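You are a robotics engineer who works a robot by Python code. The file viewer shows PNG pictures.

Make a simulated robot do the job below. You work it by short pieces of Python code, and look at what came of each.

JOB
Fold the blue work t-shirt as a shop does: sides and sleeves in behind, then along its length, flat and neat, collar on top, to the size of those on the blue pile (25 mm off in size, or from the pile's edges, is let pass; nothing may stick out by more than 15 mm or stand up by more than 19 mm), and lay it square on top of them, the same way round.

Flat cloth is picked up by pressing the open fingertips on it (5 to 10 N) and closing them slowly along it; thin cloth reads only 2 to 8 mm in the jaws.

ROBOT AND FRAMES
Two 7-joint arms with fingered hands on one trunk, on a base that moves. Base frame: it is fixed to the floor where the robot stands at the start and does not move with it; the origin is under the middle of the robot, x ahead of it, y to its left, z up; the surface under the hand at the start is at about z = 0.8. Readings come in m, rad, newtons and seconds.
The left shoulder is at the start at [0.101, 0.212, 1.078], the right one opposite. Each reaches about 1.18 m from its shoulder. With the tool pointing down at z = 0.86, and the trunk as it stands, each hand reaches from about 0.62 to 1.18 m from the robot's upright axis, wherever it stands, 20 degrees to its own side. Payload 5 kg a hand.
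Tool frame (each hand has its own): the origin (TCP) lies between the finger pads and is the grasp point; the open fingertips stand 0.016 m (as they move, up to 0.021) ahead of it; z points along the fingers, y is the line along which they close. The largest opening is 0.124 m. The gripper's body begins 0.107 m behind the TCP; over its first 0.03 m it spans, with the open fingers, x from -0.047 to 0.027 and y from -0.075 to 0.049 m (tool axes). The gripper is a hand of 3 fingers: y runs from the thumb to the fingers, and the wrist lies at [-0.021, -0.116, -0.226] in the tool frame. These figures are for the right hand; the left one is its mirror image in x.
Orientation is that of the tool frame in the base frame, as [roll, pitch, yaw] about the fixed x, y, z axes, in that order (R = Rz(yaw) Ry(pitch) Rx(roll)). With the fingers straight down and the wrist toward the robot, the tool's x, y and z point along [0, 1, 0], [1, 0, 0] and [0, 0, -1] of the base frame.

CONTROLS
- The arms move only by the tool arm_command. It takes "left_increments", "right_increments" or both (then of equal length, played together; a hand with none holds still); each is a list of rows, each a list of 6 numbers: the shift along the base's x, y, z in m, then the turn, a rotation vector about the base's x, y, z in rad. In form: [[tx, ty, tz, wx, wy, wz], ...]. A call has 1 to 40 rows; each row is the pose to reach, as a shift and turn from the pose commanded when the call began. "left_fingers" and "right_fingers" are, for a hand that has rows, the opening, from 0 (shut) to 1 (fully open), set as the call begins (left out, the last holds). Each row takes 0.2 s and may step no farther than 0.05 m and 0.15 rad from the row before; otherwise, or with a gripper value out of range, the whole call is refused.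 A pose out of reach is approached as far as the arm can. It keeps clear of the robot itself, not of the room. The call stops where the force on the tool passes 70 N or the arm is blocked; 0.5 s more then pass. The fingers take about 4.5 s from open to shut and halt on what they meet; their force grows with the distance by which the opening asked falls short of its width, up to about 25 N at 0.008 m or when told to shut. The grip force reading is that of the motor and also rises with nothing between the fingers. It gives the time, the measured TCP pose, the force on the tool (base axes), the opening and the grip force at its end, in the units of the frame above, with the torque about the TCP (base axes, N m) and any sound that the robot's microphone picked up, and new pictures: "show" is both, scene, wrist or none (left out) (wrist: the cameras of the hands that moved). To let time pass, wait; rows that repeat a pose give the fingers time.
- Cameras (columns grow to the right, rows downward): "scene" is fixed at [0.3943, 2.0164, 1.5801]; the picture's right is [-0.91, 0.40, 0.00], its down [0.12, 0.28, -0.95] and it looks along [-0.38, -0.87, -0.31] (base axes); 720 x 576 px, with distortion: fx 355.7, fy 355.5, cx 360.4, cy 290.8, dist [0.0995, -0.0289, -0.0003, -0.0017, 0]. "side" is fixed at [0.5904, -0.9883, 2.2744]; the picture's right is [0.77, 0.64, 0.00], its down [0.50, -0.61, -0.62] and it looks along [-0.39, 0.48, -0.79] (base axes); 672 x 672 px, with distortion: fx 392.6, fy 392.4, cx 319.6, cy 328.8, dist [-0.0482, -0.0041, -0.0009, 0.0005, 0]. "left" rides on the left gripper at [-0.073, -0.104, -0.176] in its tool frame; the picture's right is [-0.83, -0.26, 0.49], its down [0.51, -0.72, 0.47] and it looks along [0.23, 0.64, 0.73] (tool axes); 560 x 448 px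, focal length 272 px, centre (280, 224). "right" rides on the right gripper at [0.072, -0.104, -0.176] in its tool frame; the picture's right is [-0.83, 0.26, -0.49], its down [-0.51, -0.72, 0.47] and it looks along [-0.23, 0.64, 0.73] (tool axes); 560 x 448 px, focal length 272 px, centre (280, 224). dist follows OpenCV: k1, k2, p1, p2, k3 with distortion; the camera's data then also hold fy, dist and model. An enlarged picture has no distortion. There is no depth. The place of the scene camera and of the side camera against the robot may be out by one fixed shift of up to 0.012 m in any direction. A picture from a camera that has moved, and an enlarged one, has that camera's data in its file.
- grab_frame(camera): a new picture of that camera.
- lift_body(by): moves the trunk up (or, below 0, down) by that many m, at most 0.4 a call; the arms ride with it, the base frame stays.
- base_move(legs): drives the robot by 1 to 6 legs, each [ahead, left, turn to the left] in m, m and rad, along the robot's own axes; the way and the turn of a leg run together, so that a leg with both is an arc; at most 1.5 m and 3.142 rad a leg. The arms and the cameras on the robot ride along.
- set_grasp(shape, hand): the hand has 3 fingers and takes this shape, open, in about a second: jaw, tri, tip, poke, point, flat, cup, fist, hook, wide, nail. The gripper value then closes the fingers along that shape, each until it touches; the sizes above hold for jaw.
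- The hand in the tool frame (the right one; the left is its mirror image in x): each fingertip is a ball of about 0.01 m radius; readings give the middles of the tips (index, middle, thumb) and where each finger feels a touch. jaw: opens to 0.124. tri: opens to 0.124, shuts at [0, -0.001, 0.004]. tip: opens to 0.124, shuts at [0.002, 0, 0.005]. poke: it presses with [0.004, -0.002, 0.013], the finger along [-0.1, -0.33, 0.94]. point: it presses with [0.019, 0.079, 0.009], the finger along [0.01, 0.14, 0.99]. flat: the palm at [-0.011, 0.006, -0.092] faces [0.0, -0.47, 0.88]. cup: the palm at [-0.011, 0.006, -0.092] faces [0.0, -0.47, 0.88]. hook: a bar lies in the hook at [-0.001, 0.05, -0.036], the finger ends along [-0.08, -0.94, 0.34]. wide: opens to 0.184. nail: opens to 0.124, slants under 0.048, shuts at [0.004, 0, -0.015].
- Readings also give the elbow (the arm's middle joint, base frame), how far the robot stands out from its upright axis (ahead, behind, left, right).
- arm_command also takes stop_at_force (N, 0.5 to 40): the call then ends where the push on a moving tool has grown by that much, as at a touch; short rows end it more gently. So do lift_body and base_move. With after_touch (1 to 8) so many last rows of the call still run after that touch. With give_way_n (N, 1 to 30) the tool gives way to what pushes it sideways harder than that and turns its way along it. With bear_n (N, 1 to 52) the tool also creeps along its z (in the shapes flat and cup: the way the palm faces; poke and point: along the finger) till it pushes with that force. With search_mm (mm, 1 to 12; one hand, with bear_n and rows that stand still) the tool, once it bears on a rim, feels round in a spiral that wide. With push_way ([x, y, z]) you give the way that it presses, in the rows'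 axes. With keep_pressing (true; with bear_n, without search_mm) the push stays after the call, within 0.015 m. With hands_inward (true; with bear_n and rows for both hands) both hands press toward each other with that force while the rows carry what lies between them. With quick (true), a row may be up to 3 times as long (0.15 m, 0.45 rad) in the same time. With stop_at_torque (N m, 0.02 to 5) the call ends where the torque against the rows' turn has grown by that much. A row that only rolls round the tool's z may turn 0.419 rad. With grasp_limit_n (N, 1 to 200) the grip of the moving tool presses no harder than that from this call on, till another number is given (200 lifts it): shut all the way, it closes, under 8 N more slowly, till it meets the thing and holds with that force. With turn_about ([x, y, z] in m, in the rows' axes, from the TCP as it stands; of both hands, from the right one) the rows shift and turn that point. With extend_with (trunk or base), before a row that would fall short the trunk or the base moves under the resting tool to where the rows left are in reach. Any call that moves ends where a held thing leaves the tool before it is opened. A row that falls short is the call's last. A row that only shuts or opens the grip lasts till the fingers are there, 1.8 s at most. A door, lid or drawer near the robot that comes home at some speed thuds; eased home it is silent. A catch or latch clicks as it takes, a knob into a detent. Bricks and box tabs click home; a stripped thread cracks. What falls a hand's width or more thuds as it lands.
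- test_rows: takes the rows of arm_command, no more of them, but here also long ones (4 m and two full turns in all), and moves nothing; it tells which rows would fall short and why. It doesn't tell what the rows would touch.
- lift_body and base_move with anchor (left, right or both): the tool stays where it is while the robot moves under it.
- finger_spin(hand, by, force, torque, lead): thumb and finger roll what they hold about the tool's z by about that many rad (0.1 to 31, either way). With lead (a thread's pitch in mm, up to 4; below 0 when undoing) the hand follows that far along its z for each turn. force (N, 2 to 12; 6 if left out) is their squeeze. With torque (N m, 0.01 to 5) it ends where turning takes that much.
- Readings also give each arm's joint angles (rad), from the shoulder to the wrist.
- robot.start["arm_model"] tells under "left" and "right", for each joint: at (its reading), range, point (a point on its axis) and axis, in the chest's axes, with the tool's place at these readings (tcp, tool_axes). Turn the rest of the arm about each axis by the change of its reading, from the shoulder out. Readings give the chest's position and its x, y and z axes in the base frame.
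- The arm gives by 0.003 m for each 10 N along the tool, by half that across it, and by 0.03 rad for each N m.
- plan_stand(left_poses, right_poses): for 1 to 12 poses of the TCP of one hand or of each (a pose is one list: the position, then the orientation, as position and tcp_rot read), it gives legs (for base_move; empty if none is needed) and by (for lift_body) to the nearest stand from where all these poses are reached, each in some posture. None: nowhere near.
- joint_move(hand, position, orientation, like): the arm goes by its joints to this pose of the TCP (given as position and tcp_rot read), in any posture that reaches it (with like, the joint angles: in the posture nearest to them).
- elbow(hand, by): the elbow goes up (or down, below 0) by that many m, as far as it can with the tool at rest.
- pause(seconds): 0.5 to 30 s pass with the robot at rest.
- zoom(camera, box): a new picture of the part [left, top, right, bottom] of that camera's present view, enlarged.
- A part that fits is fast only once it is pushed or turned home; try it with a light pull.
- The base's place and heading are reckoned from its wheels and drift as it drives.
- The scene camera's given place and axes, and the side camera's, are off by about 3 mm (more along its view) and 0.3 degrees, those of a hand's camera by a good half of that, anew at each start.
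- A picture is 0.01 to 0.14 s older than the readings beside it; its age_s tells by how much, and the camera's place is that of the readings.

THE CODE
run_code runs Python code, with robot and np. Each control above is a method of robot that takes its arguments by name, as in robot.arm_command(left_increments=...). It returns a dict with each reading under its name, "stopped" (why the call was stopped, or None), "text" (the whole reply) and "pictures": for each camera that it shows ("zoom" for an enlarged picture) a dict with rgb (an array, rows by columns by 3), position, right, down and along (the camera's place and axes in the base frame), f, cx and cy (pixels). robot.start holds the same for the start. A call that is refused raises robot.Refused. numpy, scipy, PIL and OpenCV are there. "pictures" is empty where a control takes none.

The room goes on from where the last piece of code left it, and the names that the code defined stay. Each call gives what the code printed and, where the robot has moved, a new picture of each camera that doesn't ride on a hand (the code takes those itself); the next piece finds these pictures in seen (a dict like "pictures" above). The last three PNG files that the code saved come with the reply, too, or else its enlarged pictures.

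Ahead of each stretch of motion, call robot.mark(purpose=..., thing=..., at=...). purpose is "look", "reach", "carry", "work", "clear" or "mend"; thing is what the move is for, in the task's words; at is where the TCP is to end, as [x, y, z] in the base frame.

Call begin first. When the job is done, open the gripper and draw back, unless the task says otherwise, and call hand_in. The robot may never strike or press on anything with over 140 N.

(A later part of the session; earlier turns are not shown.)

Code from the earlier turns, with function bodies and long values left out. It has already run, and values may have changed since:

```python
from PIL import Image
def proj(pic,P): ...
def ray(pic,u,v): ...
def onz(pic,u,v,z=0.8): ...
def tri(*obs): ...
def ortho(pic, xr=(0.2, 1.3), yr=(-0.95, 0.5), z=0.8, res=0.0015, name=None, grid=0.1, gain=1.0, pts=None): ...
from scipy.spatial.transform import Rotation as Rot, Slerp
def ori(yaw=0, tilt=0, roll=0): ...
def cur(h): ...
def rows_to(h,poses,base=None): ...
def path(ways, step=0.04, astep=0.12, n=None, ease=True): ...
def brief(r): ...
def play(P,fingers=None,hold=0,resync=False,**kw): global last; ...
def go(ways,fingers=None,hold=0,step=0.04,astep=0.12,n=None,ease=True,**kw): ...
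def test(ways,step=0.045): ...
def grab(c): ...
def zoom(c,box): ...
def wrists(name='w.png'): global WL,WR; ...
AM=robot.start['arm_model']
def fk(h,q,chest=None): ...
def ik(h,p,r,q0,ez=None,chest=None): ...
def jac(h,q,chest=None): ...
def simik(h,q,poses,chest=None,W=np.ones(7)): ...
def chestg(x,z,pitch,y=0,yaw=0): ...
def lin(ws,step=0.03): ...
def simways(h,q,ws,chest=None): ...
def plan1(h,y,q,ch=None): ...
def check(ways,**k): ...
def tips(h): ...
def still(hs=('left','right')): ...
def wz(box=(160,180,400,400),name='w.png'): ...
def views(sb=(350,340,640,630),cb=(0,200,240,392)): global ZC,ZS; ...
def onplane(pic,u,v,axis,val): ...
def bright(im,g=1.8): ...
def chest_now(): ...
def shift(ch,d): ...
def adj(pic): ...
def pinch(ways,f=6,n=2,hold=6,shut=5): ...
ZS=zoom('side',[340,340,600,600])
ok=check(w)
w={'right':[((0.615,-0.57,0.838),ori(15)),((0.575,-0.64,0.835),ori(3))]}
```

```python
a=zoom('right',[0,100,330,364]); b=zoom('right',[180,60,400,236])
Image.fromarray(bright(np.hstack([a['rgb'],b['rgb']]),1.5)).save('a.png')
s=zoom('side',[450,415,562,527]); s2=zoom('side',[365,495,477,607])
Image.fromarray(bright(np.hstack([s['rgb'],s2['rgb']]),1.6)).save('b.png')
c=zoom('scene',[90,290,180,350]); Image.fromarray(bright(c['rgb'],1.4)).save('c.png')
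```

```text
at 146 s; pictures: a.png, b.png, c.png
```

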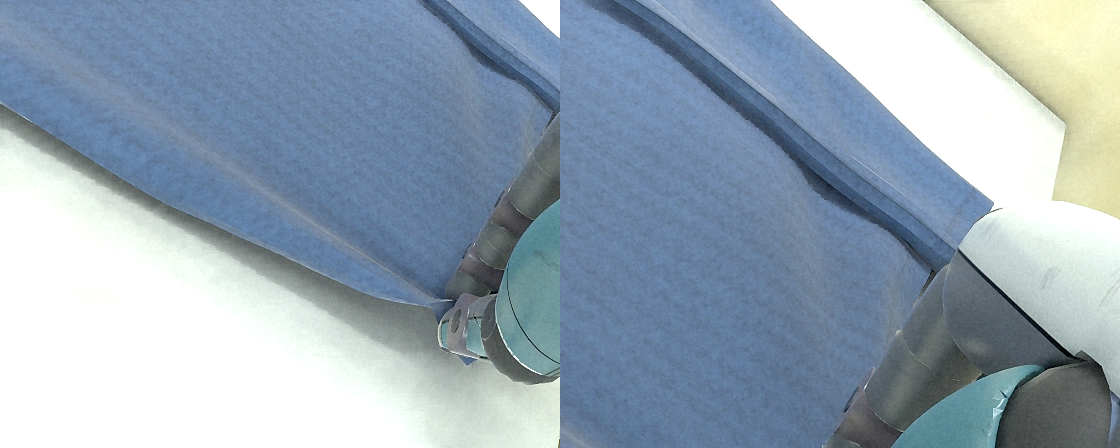

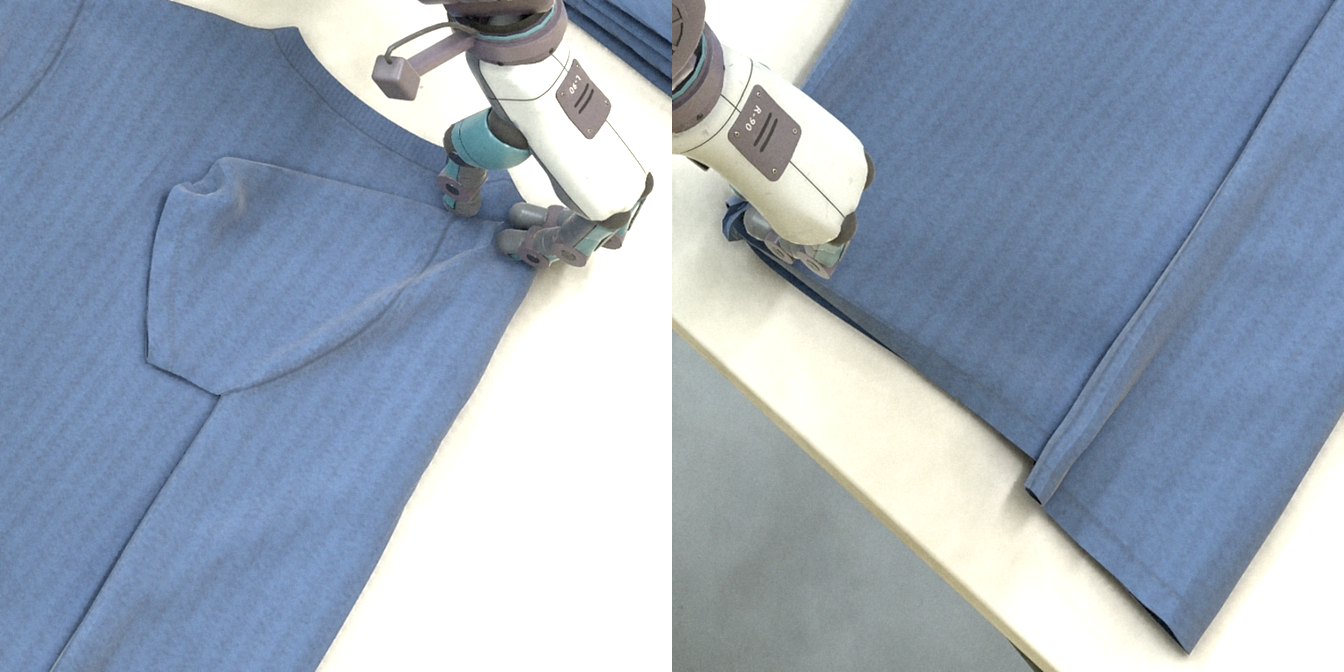

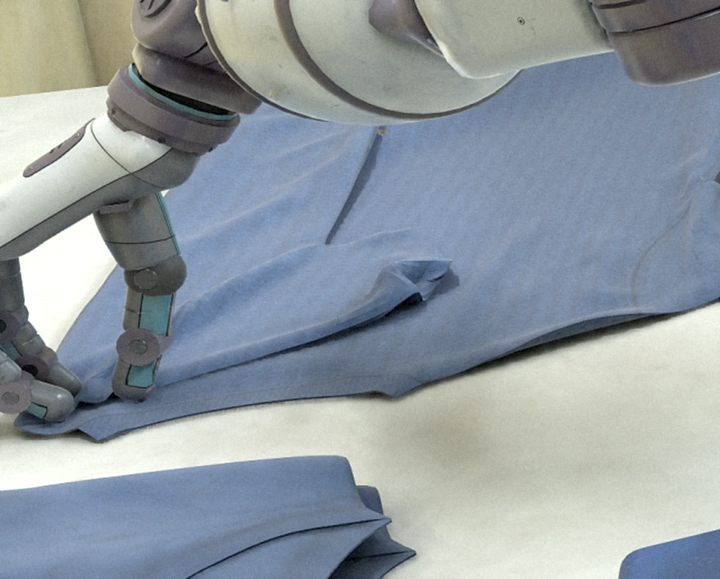

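```python
robot.mark(purpose='work',thing='blue work t-shirt, brush the far sleeve tip flat',at=[0.68,-0.15,0.826])
w={'left':[((0.885,-0.038,0.845),ori(0)),((0.80,-0.105,0.842),ori(-3)),((0.76,-0.125,0.826),ori(-5)),((0.675,-0.15,0.825),ori(-8)),((0.625,-0.16,0.865),ori(-10))]}
print(check(w))
r=go(w,step=0.025,fingers=0.23)
robot.mark(purpose='reach',thing='blue work t-shirt, near sleeve tip',at=[0.455,-0.16,0.816])
r=robot.base_move(legs=[[-0.17,0.0,0.0]],anchor='right'); last=r; brief(r); print(r['robot x, y, heading'],r['left_elbow'],r['right_elbow'],r['right_joint angles'])
cmd={h:cur(h) for h in ('left','right')}
wrists(); views((350,350,630,630),(90,280,220,370))
ortho(adj(ZS),xr=(0.35,1.1),yr=(-0.75,0.15),z=0.807,res=0.001,grid=0.05,gain=1.5,name='a.png')
ortho(WL,xr=(0.36,0.8),yr=(-0.4,0.05),z=0.803,res=0.0007,grid=0.05,gain=1.6,pts=tips('left'),name='w.png')
```

```text
left elbow end [0.52 0.32 1.14] minz 1.12 y 0.32 0.33 q [ 1.87  0.64 -1.69  2.26  0.65 -1.45  1.54] err 0.0
True
t 150.1 stopped None
left [0.6238, -0.1598, 0.86] [-3.14, -0.002, 1.394] F [0.1, 0.0, 0.0] gap 0.0274 grip 0.1
right [0.5756, -0.6408, 0.8325] [3.138, 0.0, 1.625] F [0.0, 0.2, -0.2] gap 0.0 grip 24.8
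t 154.3 stopped None
left [0.4538, -0.1608, 0.8588] [-3.138, -0.002, 1.393] F [0.0, 0.1, 0.1] gap 0.0274 grip 0.2
right [0.574, -0.6423, 0.8321] [3.14, 0.0, 1.616] F [0.1, 0.3, -0.2] gap 0.0 grip 24.9
[-0.1323, -0.1412, -0.008] [0.345, 0.321, 1.131] [0.1518, -0.762, 1.365] [-0.332, 2.117, 0.15, 1.813, 0.92, -0.269, 1.189]
at 154 s; pictures: scene, side, b.png, a.png, w.png
```

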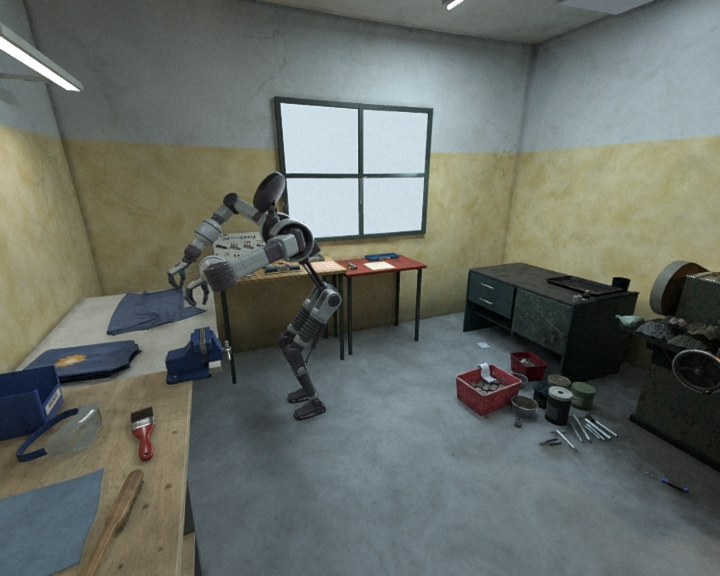

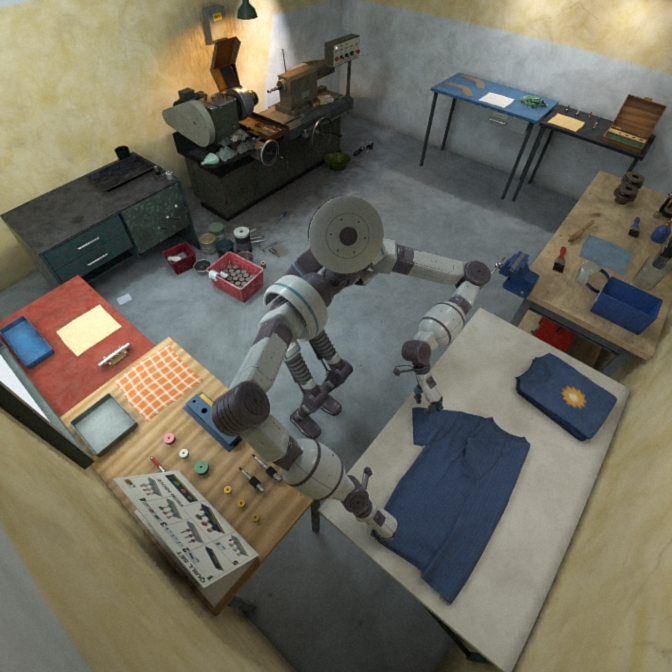

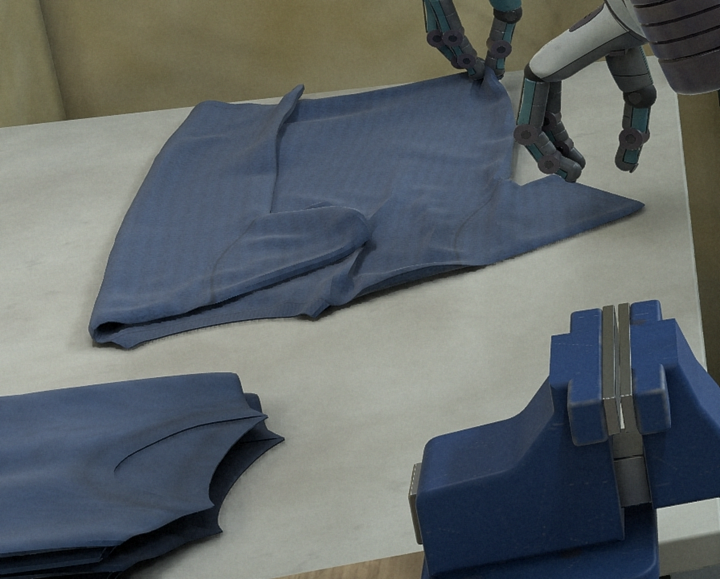

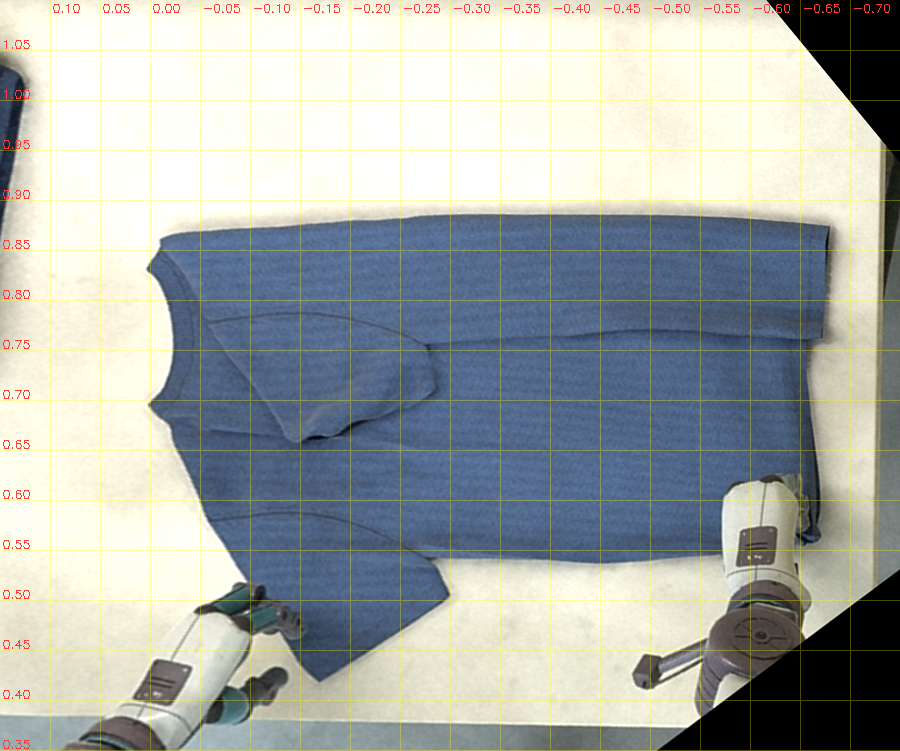

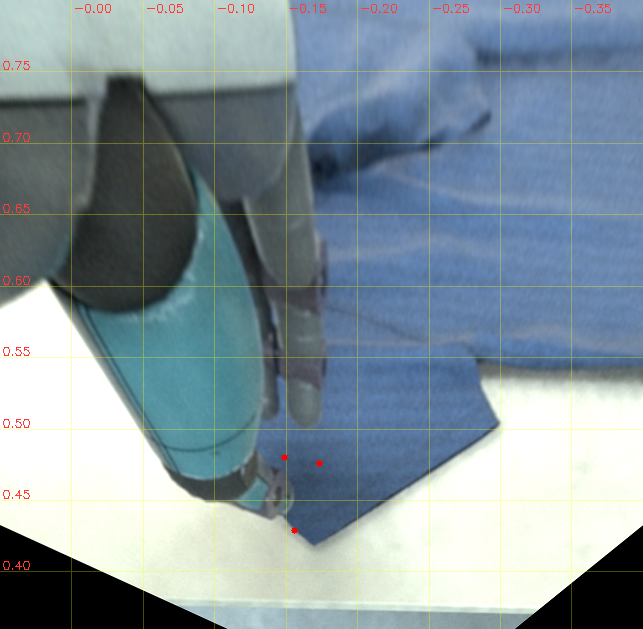

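```python
robot.mark(purpose='reach',thing='blue work t-shirt, near sleeve tip',at=[0.431,-0.172,0.815])
w={'left':[((0.431,-0.173,0.83),ori(-11))]}
print(check(w))
r=go(w,step=0.03,ease=False)
r=pinch({'left':[((0.431,-0.173,0.827),ori(-11))]},f=6,n=1,hold=6)
a=zoom('left',[240,220,380,332]); s=zoom('side',[385,385,460,445])
Image.fromarray(bright(a['rgb'],1.6)).save('a.png'); Image.fromarray(bright(s['rgb'],1.6)).save('b.png')
c=zoom('scene',[170,290,230,338]); Image.fromarray(bright(c['rgb'],1.5)).save('c.png')
```

```text
left elbow end [0.35 0.31 1.11] minz 1.11 y 0.31 0.32 q [ 1.81  0.6  -1.73  2.27  0.56 -1.46  1.58] err 0.0
True
t 155.1 stopped None
left [0.4304, -0.1727, 0.8305] [3.138, 0.002, 1.38] F [0.1, 0.1, -0.1] gap 0.0274 grip 0.0
right [0.5733, -0.6424, 0.8329] [3.14, 0.0, 1.616] F [-0.2, 0.0, 0.0] gap 0.0 grip 25.3
t 156.7 stopped None
left [0.4307, -0.173, 0.8151] [3.135, 0.002, 1.381] F [0.2, 0.5, 5.9] gap 0.0277 grip 0.1
right [0.5731, -0.6424, 0.8329] [3.14, 0.0, 1.616] F [-0.2, 0.0, 0.1] gap 0.0 grip 25.3
t 160.3 stopped None
left [0.4304, -0.1737, 0.814] [3.136, 0.003, 1.381] F [-0.8, -0.8, 5.5] gap 0.0 grip 24.8
right [0.5732, -0.6425, 0.8329] [3.14, 0.0, 1.616] F [-0.1, 0.1, 0.2] gap 0.0 grip 25.0
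left [[-0.01, 0.0009, 0.0038], [0.0168, 0.0042, 0.0055], [0.0032, 0.0058, -0.0009]]
at 160 s; pictures: scene, side, a.png, b.png, c.png
```

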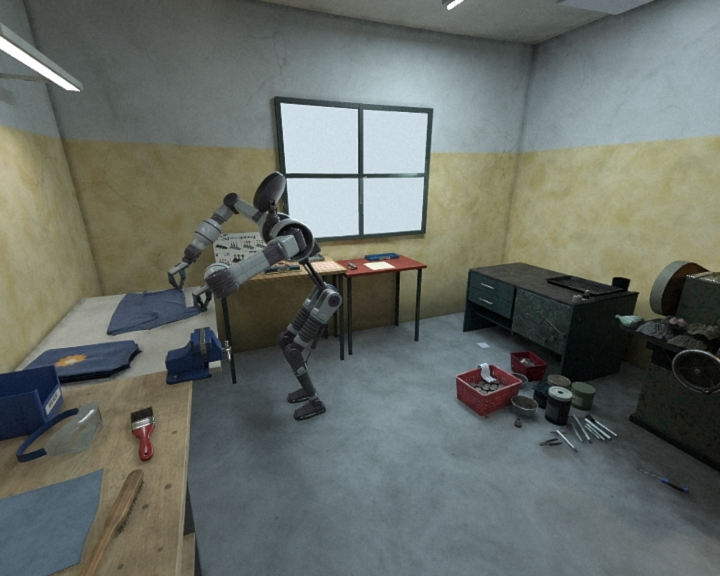

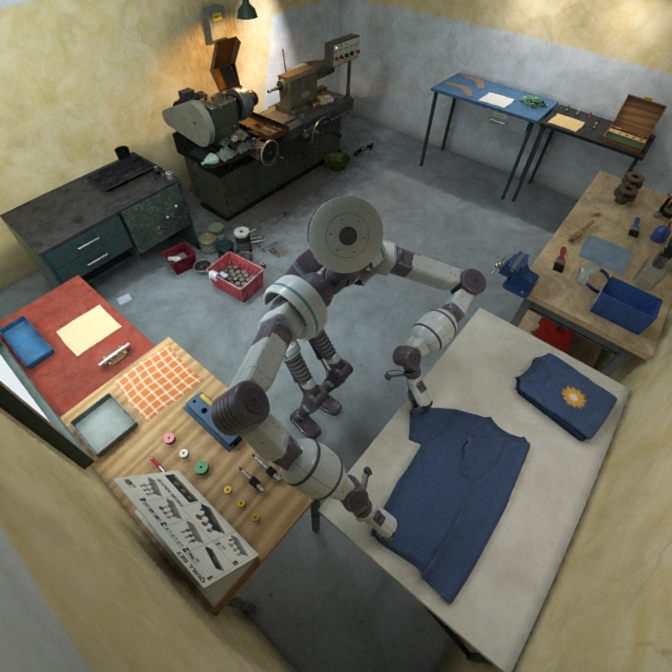

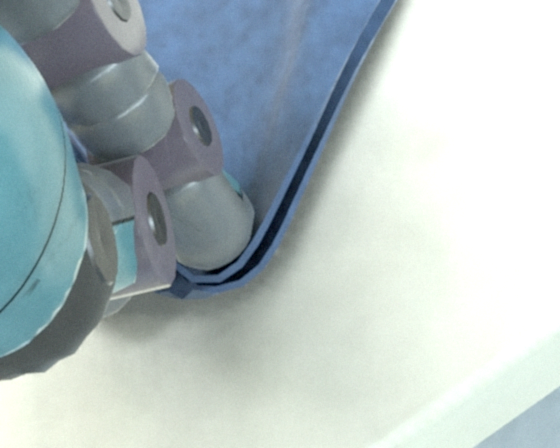

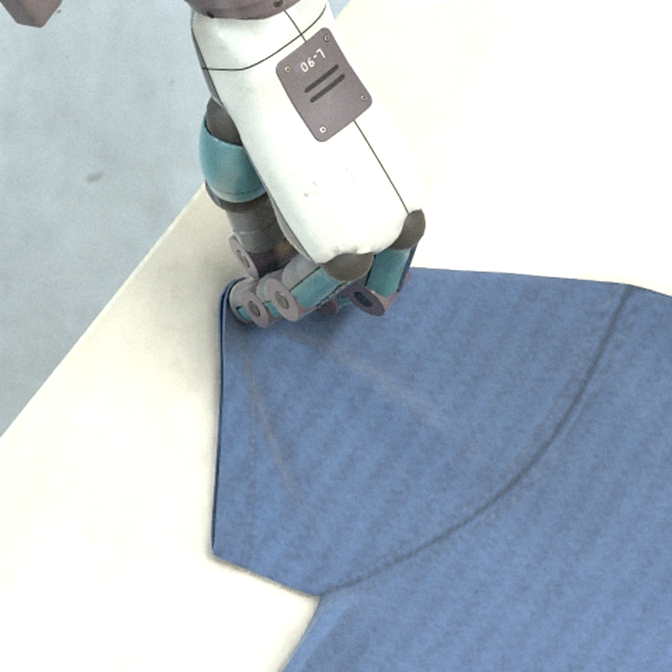

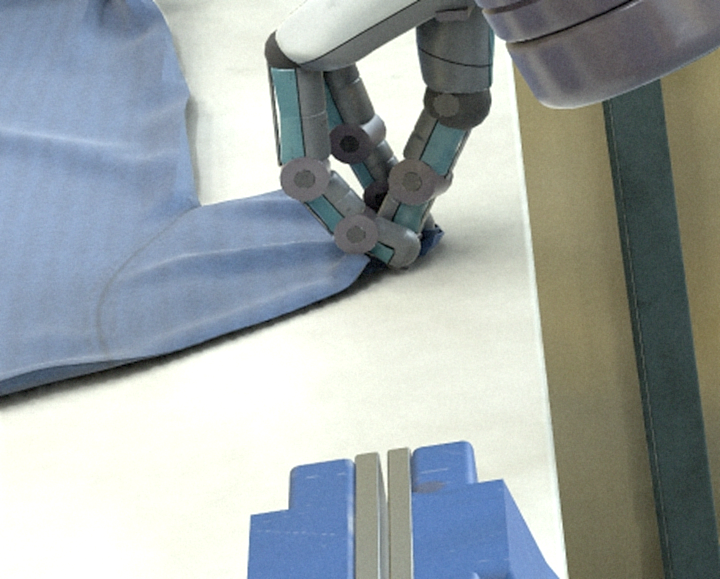

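```python
robot.mark(purpose='work',thing='blue work t-shirt, near sleeve',at=[0.43,-0.173,0.84])
r=go({'left':[((0.432,-0.173,0.84),ori(-11))]},n=3)
print(r['left_fingertips'])
a=zoom('left',[220,200,420,360]); s=zoom('side',[385,385,460,445])
Image.fromarray(bright(a['rgb'],1.6)).save('a.png'); Image.fromarray(bright(s['rgb'],1.6)).save('b.png')
c=zoom('scene',[160,280,230,338]); Image.fromarray(bright(c['rgb'],1.5)).save('c.png')
```

```text
t 161.4 stopped None
left [0.4323, -0.1719, 0.8377] [-3.136, 0.0, 1.381] F [0.3, 0.2, -0.1] gap 0.0 grip 25.0
right [0.5734, -0.6425, 0.8326] [3.14, 0.0, 1.616] F [-0.1, 0.0, 0.1] gap 0.0 grip 25.0
[[-0.0091, 0.0021, 0.0038], [0.0168, 0.0042, 0.0055], [0.0032, 0.0058, -0.0009]]
at 161 s; pictures: scene, side, a.png, b.png, c.png
```

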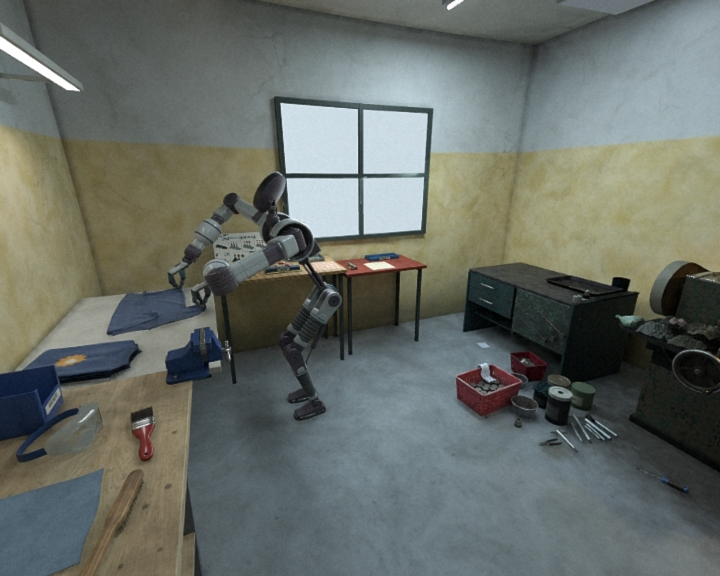

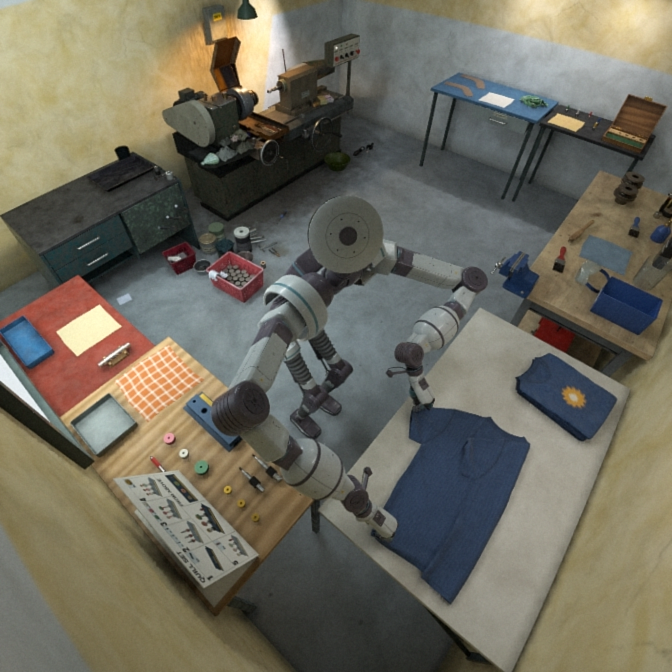

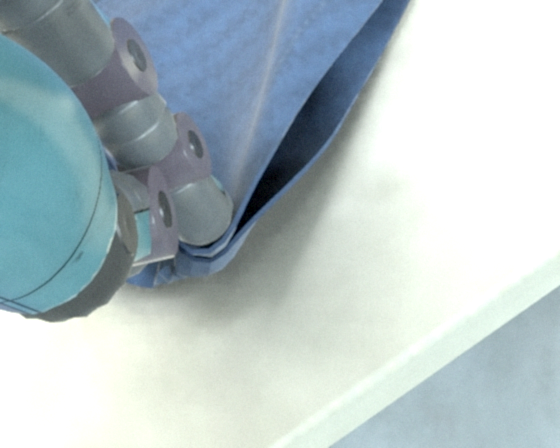

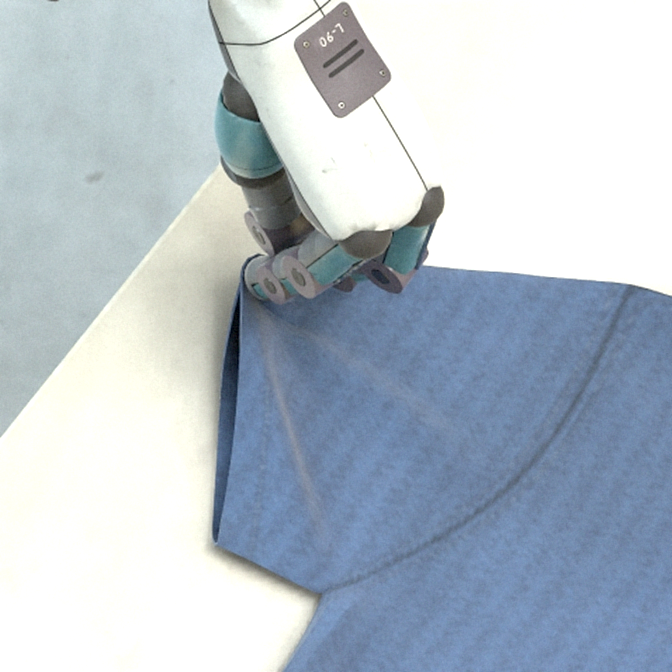

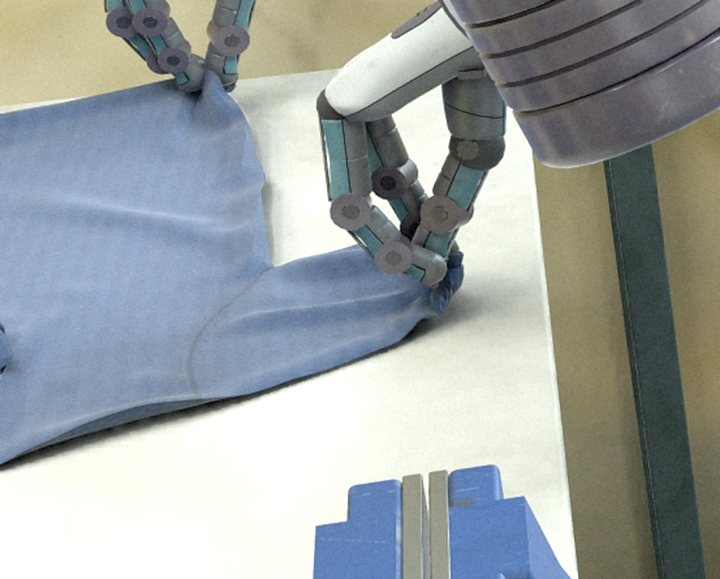

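```python
def ori2(yaw,lean,leandir=0):
    # vertical hand with the given yaw, then leaned so the fingers point toward heading leandir
    ax=Rot.from_euler('z',leandir,degrees=True).apply([0,-1,0])
    return Rot.from_rotvec(ax*np.radians(lean))*ori(yaw)
q=np.array(last['right_joint angles']); p,r_=cur('right')
T=((0.835,-0.145,0.82),ori2(87,25,-3)); T2=((0.90,-0.145,0.82),ori2(87,25,-3))
print('direct'); simways('right',q,[(p,r_),((0.58,-0.64,0.9),ori(10)),((0.8,-0.2,0.9),ori2(87,25)),T,T2])
print('other branch')
for ez in (1.05,1.12,1.2):
    qq,e1,e2,pts=ik('right',np.array(T[0])+[0,0,0.06],T[1],np.array([1.9,0.5,-1.6,1.2,0.5,-1.0,1.0]),ez); print(qq.round(2),e1,e2,pts[3].round(2))
    q0=ik('right',np.array([0.58,-0.64,0.92]),ori(10),q)[0]
    for t in np.linspace(0,1,7):
        P,R_,pts=fk('right',q0+(qq-q0)*t); print('    ',P.round(2),pts[3].round(2))
    simways('right',qq,[(np.array(T[0])+[0,0,0.06],T[1]),T,T2,((0.85,-0.2,0.9),ori(70)),((0.56,-0.645,0.9),ori(10)),((0.56,-0.645,0.815),ori(10)),((0.62,-0.645,0.9),ori(0)),((0.70,-0.645,0.83),ori(0,-25))])
```

```text
direct
   [ 0.58 -0.64  0.9 ] q [-0.18  2.4  -0.14  1.81  1.14  0.05  1.11] elbow [ 0.19 -0.68  1.47] minz 1.4 err 0.0
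   [ 0.8 -0.2  0.9] q [-0.7   2.57  0.59  1.34  0.16  0.35  1.14] elbow [ 0.34 -0.6   1.34] minz 1.34 err 0.166
   [ 0.84 -0.14  0.82] q [-0.91  2.57  0.77  1.19 -0.26  0.32  1.46] elbow [ 0.36 -0.6   1.26] minz 1.26 err 0.239
   [ 0.9  -0.14  0.82] q [-1.06  2.57  1.01  0.94 -0.58  0.5   1.6 ] elbow [ 0.36 -0.59  1.21] minz 1.21 err 0.29
other branch
[ 1.66  0.33 -1.03  1.09  1.36 -1.01 -1.13] 8.598787728282239e-07 1.0595263200168568e-05 [ 0.37 -0.48  1.05]
     [ 0.58 -0.64  0.92] [ 0.1  -0.79  1.36]
     [ 0.54 -0.79  0.9 ] [-0.   -0.83  1.27]
     [ 0.53 -0.83  0.82] [-0.03 -0.83  1.15]
     [ 0.57 -0.75  0.73] [ 0.02 -0.79  1.03]
     [ 0.67 -0.57  0.7 ] [ 0.13 -0.71  0.96]
     [ 0.78 -0.36  0.75] [ 0.27 -0.61  0.97]
     [ 0.83 -0.14  0.88] [ 0.37 -0.48  1.05]
   [ 0.84 -0.14  0.82] q [ 1.6   0.31 -1.04  1.03  1.36 -0.95 -1.2 ] elbow [ 0.37 -0.47  1.02] minz 1.02 err 0.0
   [ 0.9  -0.14  0.82] q [ 1.7   0.13 -0.99  0.61  1.46 -0.96 -1.47] elbow [ 0.4  -0.39  1.06] minz 1.03 err 0.0
   [ 0.85 -0.2   0.9 ] q [ 1.79  0.22 -0.98  0.67  1.5  -1.26 -0.95] elbow [ 0.4  -0.43  1.11] minz 1.07 err 0.0
   [ 0.56 -0.64  0.9 ] q [ 1.26  1.41 -0.87  1.85  1.26 -0.88  0.29] elbow [ 0.03 -0.82  1.16] minz 1.06 err 0.0
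   [ 0.56 -0.64  0.82] q [ 1.17  1.36 -0.92  1.79  1.17 -0.75  0.31] elbow [ 0.04 -0.82  1.13] minz 1.13 err 0.0
   [ 0.62 -0.64  0.9 ] q [ 1.33  1.26 -0.86  1.74  1.09 -1.01  0.47] elbow [ 0.08 -0.8   1.12] minz 1.12 err 0.0
   [ 0.7  -0.64  0.83] q [ 1.58  0.85 -0.97  1.11  1.16 -1.41  0.15] elbow [ 0.25 -0.7   1.08] minz 1.08 err 0.0
[ 1.84  0.39 -1.41  1.09  1.66 -0.82 -1.12] 1.0521075131427105e-06 1.385867845911625e-05 [ 0.39 -0.51  1.12]
     [ 0.58 -0.64  0.92] [ 0.1  -0.79  1.36]
     [ 0.54 -0.79  0.89] [-0.   -0.83  1.28]
     [ 0.52 -0.81  0.8 ] [-0.03 -0.83  1.16]
     [ 0.58 -0.71  0.71] [ 0.03 -0.79  1.05]
     [ 0.68 -0.53  0.69] [ 0.15 -0.72  0.99]
     [ 0.77 -0.32  0.76] [ 0.29 -0.62  1.02]
     [ 0.83 -0.14  0.88] [ 0.39 -0.51  1.12]
   [ 0.84 -0.14  0.82] q [ 1.77  0.36 -1.42  1.03  1.66 -0.77 -1.18] elbow [ 0.38 -0.49  1.09] minz 1.09 err 0.0
   [ 0.9  -0.14  0.82] q [ 1.79  0.17 -1.33  0.61  1.78 -0.86 -1.48] elbow [ 0.4 -0.4  1.1] minz 1.09 err 0.0
   [ 0.85 -0.2   0.9 ] q [ 1.9   0.27 -1.36  0.67  1.85 -1.13 -0.96] elbow [ 0.41 -0.45  1.15] minz 1.11 err 0.0
   [ 0.56 -0.64  0.9 ] q [ 1.84  1.44 -1.52  1.85  1.3  -0.79  0.32] elbow [ 0.04 -0.82  1.2 ] minz 1.14 err 0.0
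   [ 0.56 -0.64  0.82] q [ 1.74  1.4  -1.58  1.79  1.2  -0.64  0.38] elbow [ 0.05 -0.82  1.18] minz 1.18 err 0.0
   [ 0.62 -0.64  0.9 ] q [ 1.85  1.32 -1.51  1.74  1.16 -0.86  0.56] elbow [ 0.09 -0.81  1.19] minz 1.18 err 0.0
   [ 0.7  -0.64  0.83] q [ 1.88  0.91 -1.55  1.11  1.48 -1.2   0.2 ] elbow [ 0.26 -0.71  1.16] minz 1.16 err 0.0
[ 2.05  0.38 -1.84  1.09  2.06 -0.62 -1.21] 1.9575560117643404e-06 2.1828391072621896e-05 [ 0.4 -0.5  1.2]
     [ 0.58 -0.64  0.92] [ 0.1  -0.79  1.36]
     [ 0.53 -0.79  0.88] [-0.   -0.83  1.28]
     [ 0.51 -0.78  0.77] [-0.02 -0.83  1.15]
     [ 0.58 -0.65  0.69] [ 0.05 -0.79  1.05]
     [ 0.68 -0.45  0.68] [ 0.18 -0.72  1.01]
     [ 0.76 -0.27  0.75] [ 0.32 -0.62  1.07]
     [ 0.83 -0.14  0.88] [ 0.4 -0.5  1.2]
   [ 0.84 -0.14  0.82] q [ 1.96  0.36 -1.83  1.03  2.06 -0.58 -1.27] elbow [ 0.4  -0.49  1.16] minz 1.16 err 0.0
   [ 0.9  -0.14  0.82] q [ 1.89  0.18 -1.69  0.61  2.17 -0.75 -1.54] elbow [ 0.41 -0.41  1.13] minz 1.13 err 0.0
   [ 0.85 -0.2   0.9 ] q [ 2.02  0.27 -1.76  0.67  2.25 -1.01 -1.03] elbow [ 0.41 -0.45  1.19] minz 1.14 err 0.0
   [ 0.56 -0.64  0.9 ] q [ 2.61  1.39 -2.39  1.85  1.35 -0.65  0.37] elbow [ 0.05 -0.82  1.25] minz 1.2 err 0.0
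   [ 0.56 -0.64  0.82] q [ 2.47  1.32 -2.44  1.79  1.23 -0.47  0.5 ] elbow [ 0.08 -0.81  1.25] minz 1.25 err 0.0
   [ 0.62 -0.64  0.9 ] q [ 2.55  1.24 -2.37  1.74  1.25 -0.64  0.68] elbow [ 0.11 -0.8   1.28] minz 1.26 err 0.0
   [ 0.7  -0.64  0.83] q [ 2.26  0.82 -2.29  1.11  1.94 -0.92  0.16] elbow [ 0.28 -0.69  1.26] minz 1.26 err 0.0
at 161 s; pictures: none, as the robot has not moved
```

```python
def selfmotion(h,q,dz,ch=None,steps=400):
    q=np.array(q,float); P0,R0_,pts=fk(h,q,ch); z0=pts[3][2]; prev=None; rg=np.array(AM[h]['range']); out=[]
    for i in range(steps):
        P,R_,pts,J=jac(h,q,ch); n=np.linalg.svd(J)[2][-1]
        if prev is None:
            if (fk(h,q+1e-3*n,ch)[2][3][2]-pts[3][2])*dz<0: n=-n
        elif n@prev<0: n=-n
        prev=n; q=q+0.02*n+np.linalg.pinv(J,1e-4)@np.r_[P0-P,(R0_*R_.inv()).as_rotvec()]
        if (q<rg[:,0]).any() or (q>rg[:,1]).any(): print('limit'); break
        if abs(pts[3][2]-z0)>=abs(dz): break
    return q,pts[3]
q=np.array(last['right_joint angles']); p,r_=cur('right')
for H,yw in (((0.52,-0.62,0.93),15),((0.49,-0.62,0.93),10),((0.46,-0.62,0.93),10),((0.46,-0.55,0.95),10)):
    print(H)
    q1=simways('right',q,[(p,r_),((0.57,-0.64,0.87),ori(3)),(H,ori(yw))])
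    z=fk('right',q1)[2][3][2]
    q2,e=selfmotion('right',q1,1.17-z); print('  self',q2.round(2),e.round(2))
    if q2[1]<1.57: simways('right',q2,[(H,ori(yw)),((0.7,-0.45,0.95),ori2(50,10)),((0.835,-0.145,0.88),T[1]),T,T2,((0.85,-0.2,0.9),ori(70)),((0.56,-0.645,0.9),ori(10)),((0.56,-0.645,0.815),ori(10)),((0.62,-0.645,0.9),ori(0)),((0.70,-0.645,0.83),ori(0,-25))])
```

```text
(0.52, -0.62, 0.93)
   [ 0.57 -0.64  0.87] q [-0.21  2.18  0.04  1.85  1.02 -0.23  1.15] elbow [ 0.15 -0.75  1.41] minz 1.38 err 0.0
   [ 0.52 -0.62  0.93] q [-0.01  2.39 -0.24  1.97  1.1   0.06  1.04] elbow [ 0.14 -0.69  1.5 ] minz 1.44 err 0.0
limit
  self [ 0.02  2.31 -0.2   1.97 -0.92  0.05  3.01] [ 0.12 -0.71  1.48]
(0.49, -0.62, 0.93)
   [ 0.57 -0.64  0.87] q [-0.21  2.18  0.04  1.85  1.02 -0.23  1.15] elbow [ 0.15 -0.75  1.41] minz 1.38 err 0.0
   [ 0.49 -0.62  0.93] q [ 0.11  2.25 -0.25  2.06  1.05 -0.13  1.06] elbow [ 0.09 -0.73  1.48] minz 1.42 err 0.0
limit
  self [ 2.92  1.57 -2.57  2.06  1.25 -0.84  0.42] [-0.02 -0.83  1.21]
(0.46, -0.62, 0.93)
   [ 0.57 -0.64  0.87] q [-0.21  2.18  0.04  1.85  1.02 -0.23  1.15] elbow [ 0.15 -0.75  1.41] minz 1.38 err 0.0
   [ 0.46 -0.62  0.93] q [ 0.21  2.21 -0.32  2.12  1.   -0.17  1.06] elbow [ 0.05 -0.75  1.47] minz 1.42 err 0.0
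limit
  self [ 2.98  1.69 -2.56  2.12  1.22 -0.93  0.38] [-0.06 -0.83  1.17]
(0.46, -0.55, 0.95)
   [ 0.57 -0.64  0.87] q [-0.21  2.18  0.04  1.85  1.02 -0.23  1.15] elbow [ 0.15 -0.75  1.41] minz 1.38 err 0.0
   [ 0.46 -0.55  0.95] q [ 0.2   2.17 -0.16  2.23  0.98 -0.35  1.14] elbow [ 0.05 -0.75  1.46] minz 1.41 err 0.0
limit
  self [-1.15  1.58  1.54  2.23  1.14 -0.93  0.62] [-0.02 -0.83  1.22]
at 161 s; pictures: none, as the robot has not moved
```

```python
for H,yw in (((0.46,-0.63,0.93),10),((0.47,-0.65,0.93),15)):
    q1=simways('right',q,[(p,r_),((0.57,-0.64,0.87),ori(3)),(H,ori(yw))])
    z=fk('right',q1)[2][3][2]
    for zt in (1.30,1.25):
        q2,e=selfmotion('right',q1,zt-z); print('  self',zt,q2.round(2),e.round(2))
        simways('right',q2,[(H,ori(yw)),((0.7,-0.45,0.95),ori2(50,10)),((0.835,-0.145,0.88),T[1]),T,T2,((0.85,-0.2,0.9),ori(70)),((0.56,-0.645,0.9),ori(10)),((0.56,-0.645,0.815),ori(10)),((0.62,-0.645,0.9),ori(0)),((0.70,-0.645,0.83),ori(0,-25))])
```

```text
[ 0.57 -0.64  0.87] q [-0.21  2.18  0.04  1.85  1.02 -0.23  1.15] elbow [ 0.15 -0.75  1.41] minz 1.38 err 0.0
   [ 0.46 -0.63  0.93] q [ 0.2   2.22 -0.34  2.11  1.01 -0.13  1.05] elbow [ 0.06 -0.74  1.48] minz 1.42 err 0.0
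  self 1.3 [ 0.68  1.75 -0.46  2.11  1.29 -0.64  0.47] [-0.04 -0.83  1.3 ]
   [ 0.7  -0.45  0.95] q [ 1.32  0.81 -0.54  1.61  1.28 -1.23 -0.5 ] elbow [ 0.21 -0.69  1.01] minz 1.01 err 0.0
   [ 0.84 -0.14  0.88] q [ 1.57  0.26 -0.82  1.09  1.2  -1.12 -1.17] elbow [ 0.37 -0.46  1.02] minz 0.99 err 0.0
   [ 0.84 -0.14  0.82] q [ 1.52  0.25 -0.83  1.03  1.2  -1.06 -1.23] elbow [ 0.36 -0.45  0.99] minz 0.99 err 0.0
   [ 0.9  -0.14  0.82] q [ 1.66  0.09 -0.79  0.61  1.28 -1.02 -1.48] elbow [ 0.39 -0.38  1.05] minz 1.01 err 0.0
   [ 0.85 -0.2   0.9 ] q [ 1.74  0.18 -0.77  0.67  1.31 -1.33 -0.96] elbow [ 0.4  -0.42  1.09] minz 1.06 err 0.0
   [ 0.56 -0.64  0.9 ] q [ 0.88  1.29 -0.39  1.85  1.19 -1.02  0.22] elbow [ 0.03 -0.81  1.1 ] minz 1.0 err 0.0
   [ 0.56 -0.64  0.82] q [ 0.8   1.24 -0.43  1.79  1.11 -0.9   0.21] elbow [ 0.02 -0.8   1.07] minz 1.07 err 0.0
   [ 0.62 -0.64  0.9 ] q [ 1.05  1.13 -0.44  1.74  1.   -1.16  0.37] elbow [ 0.08 -0.78  1.05] minz 1.05 err 0.0
   [ 0.7  -0.64  0.83] q [ 1.45  0.77 -0.68  1.11  0.97 -1.52  0.08] elbow [ 0.25 -0.67  1.03] minz 1.03 err 0.0
  self 1.25 [ 1.15  1.67 -0.86  2.11  1.28 -0.75  0.42] [-0.05 -0.83  1.25]
   [ 0.7  -0.45  0.95] q [ 1.47  0.93 -0.82  1.61  1.41 -1.07 -0.46] elbow [ 0.21 -0.73  1.07] minz 1.07 err 0.0
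   [ 0.84 -0.14  0.88] q [ 1.65  0.32 -1.02  1.09  1.35 -1.02 -1.13] elbow [ 0.37 -0.48  1.05] minz 1.04 err 0.0
   [ 0.84 -0.14  0.82] q [ 1.59  0.3  -1.02  1.03  1.35 -0.96 -1.2 ] elbow [ 0.37 -0.47  1.02] minz 1.02 err 0.0
   [ 0.9  -0.14  0.82] q [ 1.7   0.13 -0.97  0.61  1.44 -0.97 -1.47] elbow [ 0.4  -0.39  1.06] minz 1.03 err 0.0
   [ 0.85 -0.2   0.9 ] q [ 1.78  0.22 -0.97  0.67  1.49 -1.26 -0.95] elbow [ 0.4  -0.43  1.11] minz 1.07 err 0.0
   [ 0.56 -0.64  0.9 ] q [ 1.23  1.4  -0.84  1.85  1.25 -0.88  0.28] elbow [ 0.03 -0.82  1.16] minz 1.06 err 0.0
   [ 0.56 -0.64  0.82] q [ 1.15  1.36 -0.9   1.79  1.16 -0.76  0.31] elbow [ 0.04 -0.82  1.13] minz 1.13 err 0.0
   [ 0.62 -0.64  0.9 ] q [ 1.31  1.26 -0.83  1.74  1.08 -1.01  0.46] elbow [ 0.08 -0.8   1.12] minz 1.12 err 0.0
   [ 0.7  -0.64  0.83] q [ 1.57  0.85 -0.95  1.11  1.15 -1.41  0.14] elbow [ 0.25 -0.7   1.08] minz 1.08 err 0.0
   [ 0.57 -0.64  0.87] q [-0.21  2.18  0.04  1.85  1.02 -0.23  1.15] elbow [ 0.15 -0.75  1.41] minz 1.38 err 0.0
   [ 0.47 -0.65  0.93] q [ 0.11  2.34 -0.38  2.03  1.04  0.08  1.01] elbow [ 0.09 -0.71  1.51] minz 1.43 err 0.0
limit
  self 1.3 [ 0.18  2.22 -0.35  2.03 -1.03  0.08  3.01] [ 0.06 -0.74  1.48]
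   [ 0.7  -0.45  0.95] q [-0.6   2.23  0.75  1.61 -0.89  0.41  2.43] elbow [ 0.23 -0.72  1.34] minz 1.34 err 0.0
   [ 0.84 -0.14  0.88] q [-1.05  2.57  1.22  1.15 -1.03  0.56  1.95] elbow [ 0.36 -0.59  1.22] minz 1.22 err 0.16
   [ 0.84 -0.14  0.82] q [-1.15  2.57  1.31  1.11 -1.14  0.56  1.94] elbow [ 0.36 -0.59  1.18] minz 1.18 err 0.173
   [ 0.9  -0.14  0.82] q [-1.15  2.57  1.38  0.92 -1.05  0.64  1.79] elbow [ 0.36 -0.59  1.18] minz 1.18 err 0.259
   [ 0.85 -0.2   0.9 ] q [-1.13  2.57  1.45  0.84 -1.02  0.98  2.22] elbow [ 0.36 -0.59  1.19] minz 1.18 err 0.255
   [ 0.56 -0.64  0.9 ] q [-1.03  1.71  1.33  1.84 -1.82  0.75  3.  ] elbow [ 0.04 -0.82  1.22] minz 1.19 err 0.148
   [ 0.56 -0.64  0.82] q [-1.15  1.75  1.38  1.8  -1.96  0.64  3.  ] elbow [ 0.06 -0.82  1.2 ] minz 1.2 err 0.065
   [ 0.62 -0.64  0.9 ] q [-1.15  1.84  1.61  1.74 -2.    0.9   3.  ] elbow [ 0.1  -0.81  1.21] minz 1.2 err 0.089
   [ 0.7  -0.64  0.83] q [-1.15  2.23  1.47  1.1  -1.6   1.16  3.  ] elbow [ 0.26 -0.71  1.19] minz 1.19 err 0.09
limit
  self 1.25 [ 0.18  2.22 -0.35  2.03 -1.03  0.08  3.01] [ 0.06 -0.74  1.48]
   [ 0.7  -0.45  0.95] q [-0.6   2.23  0.75  1.61 -0.89  0.41  2.43] elbow [ 0.23 -0.72  1.34] minz 1.34 err 0.0
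   [ 0.84 -0.14  0.88] q [-1.05  2.57  1.22  1.15 -1.03  0.56  1.95] elbow [ 0.36 -0.59  1.22] minz 1.22 err 0.16
   [ 0.84 -0.14  0.82] q [-1.15  2.57  1.31  1.11 -1.14  0.56  1.94] elbow [ 0.36 -0.59  1.18] minz 1.18 err 0.173
   [ 0.9  -0.14  0.82] q [-1.15  2.57  1.38  0.92 -1.05  0.64  1.79] elbow [ 0.36 -0.59  1.18] minz 1.18 err 0.259
   [ 0.85 -0.2   0.9 ] q [-1.13  2.57  1.45  0.84 -1.02  0.98  2.22] elbow [ 0.36 -0.59  1.19] minz 1.18 err 0.255
   [ 0.56 -0.64  0.9 ] q [-1.03  1.71  1.33  1.84 -1.82  0.75  3.  ] elbow [ 0.04 -0.82  1.22] minz 1.19 err 0.148
   [ 0.56 -0.64  0.82] q [-1.15  1.75  1.38  1.8  -1.96  0.64  3.  ] elbow [ 0.06 -0.82  1.2 ] minz 1.2 err 0.065
   [ 0.62 -0.64  0.9 ] q [-1.15  1.84  1.61  1.74 -2.    0.9   3.  ] elbow [ 0.1  -0.81  1.21] minz 1.2 err 0.089
   [ 0.7  -0.64  0.83] q [-1.15  2.23  1.47  1.1  -1.6   1.16  3.  ] elbow [ 0.26 -0.71  1.19] minz 1.19 err 0.09
at 161 s; pictures: none, as the robot has not moved
```

```python
robot.mark(purpose='clear',thing='blue work t-shirt, near hem corner',at=[0.545,-0.643,0.82])
r=go({'right':[((0.566,-0.643,0.819),ori(3))]},n=2)
r=go({'right':[((0.545,-0.643,0.818),ori(3))]},n=7,ease=False,fingers=0.36)
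w={'right':[((0.54,-0.64,0.86),ori(3)),((0.47,-0.61,0.91),ori(5))]}
print(check(w))
robot.mark(purpose='mend',thing='blue work t-shirt, far fold at the shoulder',at=[0.47,-0.61,0.91])
r=go(w,step=0.035,fingers=1.0)
q1=np.array(r['right_joint angles']); z=r['right_elbow'][2]; print(q1,z)
print(selfmotion('right',q1,1.22-z))
if q1[5]<-0.15:
    r=robot.elbow(hand='right',by=1.22-z); last=r; brief(r); print(r['right_elbow'],r['right_joint angles']); cmd['right']=cur('right')
wrists(); views((350,350,630,630),(90,280,220,370))
ortho(adj(ZS),xr=(0.35,1.1),yr=(-0.75,0.15),z=0.807,res=0.001,grid=0.05,gain=1.5,name='a.png')
```

```text
t 162.2 stopped None
left [0.432, -0.1722, 0.838] [-3.136, 0.0, 1.379] F [0.2, 0.1, -0.1] gap 0.0 grip 24.8
right [0.5655, -0.6431, 0.8191] [3.14, 0.002, 1.627] F [-0.4, 0.4, 0.8] gap 0.0 grip 25.1
t 164.1 stopped None
left [0.4318, -0.1722, 0.838] [-3.136, 0.0, 1.379] F [0.3, 0.2, -0.1] gap 0.0 grip 24.9
right [0.5442, -0.6431, 0.8185] [3.14, 0.0, 1.625] F [-0.3, 0.1, -0.1] gap 0.0443 grip 0.1
right elbow end [ 0.05 -0.78  1.42] minz 1.36 y -0.78 -0.77 q [ 0.17  2.07 -0.21  2.13  0.94 -0.36  1.12] err 0.0
True
t 166.1 stopped None
left [0.4321, -0.172, 0.838] [-3.136, 0.0, 1.379] F [0.1, 0.1, -0.2] gap 0.0 grip 24.6
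right [0.4695, -0.6094, 0.9098] [3.136, -0.001, 1.656] F [-0.3, -0.1, -0.5] gap 0.1224 grip 0.0
[ 0.175  2.08  -0.22   2.135  0.909 -0.351  1.157] 1.4229
(array([ 1.46622721,  1.59877371, -1.17619342,  2.13496879,  1.09930889,
       -0.82087161,  0.63354736]), array([-0.03511973, -0.83359657,  1.22044452]))
t 169.3 stopped None
left [0.432, -0.1721, 0.8379] [-3.136, 0.0, 1.379] F [0.3, 0.0, 0.0] gap 0.0 grip 24.8
right [0.4691, -0.6096, 0.9094] [-3.14, 0.0, 1.656] F [-0.3, -0.3, 0.0] gap 0.1224 grip 0.1
[-0.0332, -0.8332, 1.2249] [1.08, 1.604, -0.796, 2.133, 1.105, -0.817, 0.637]
at 169 s; pictures: scene, side, w.png, b.png, a.png
```

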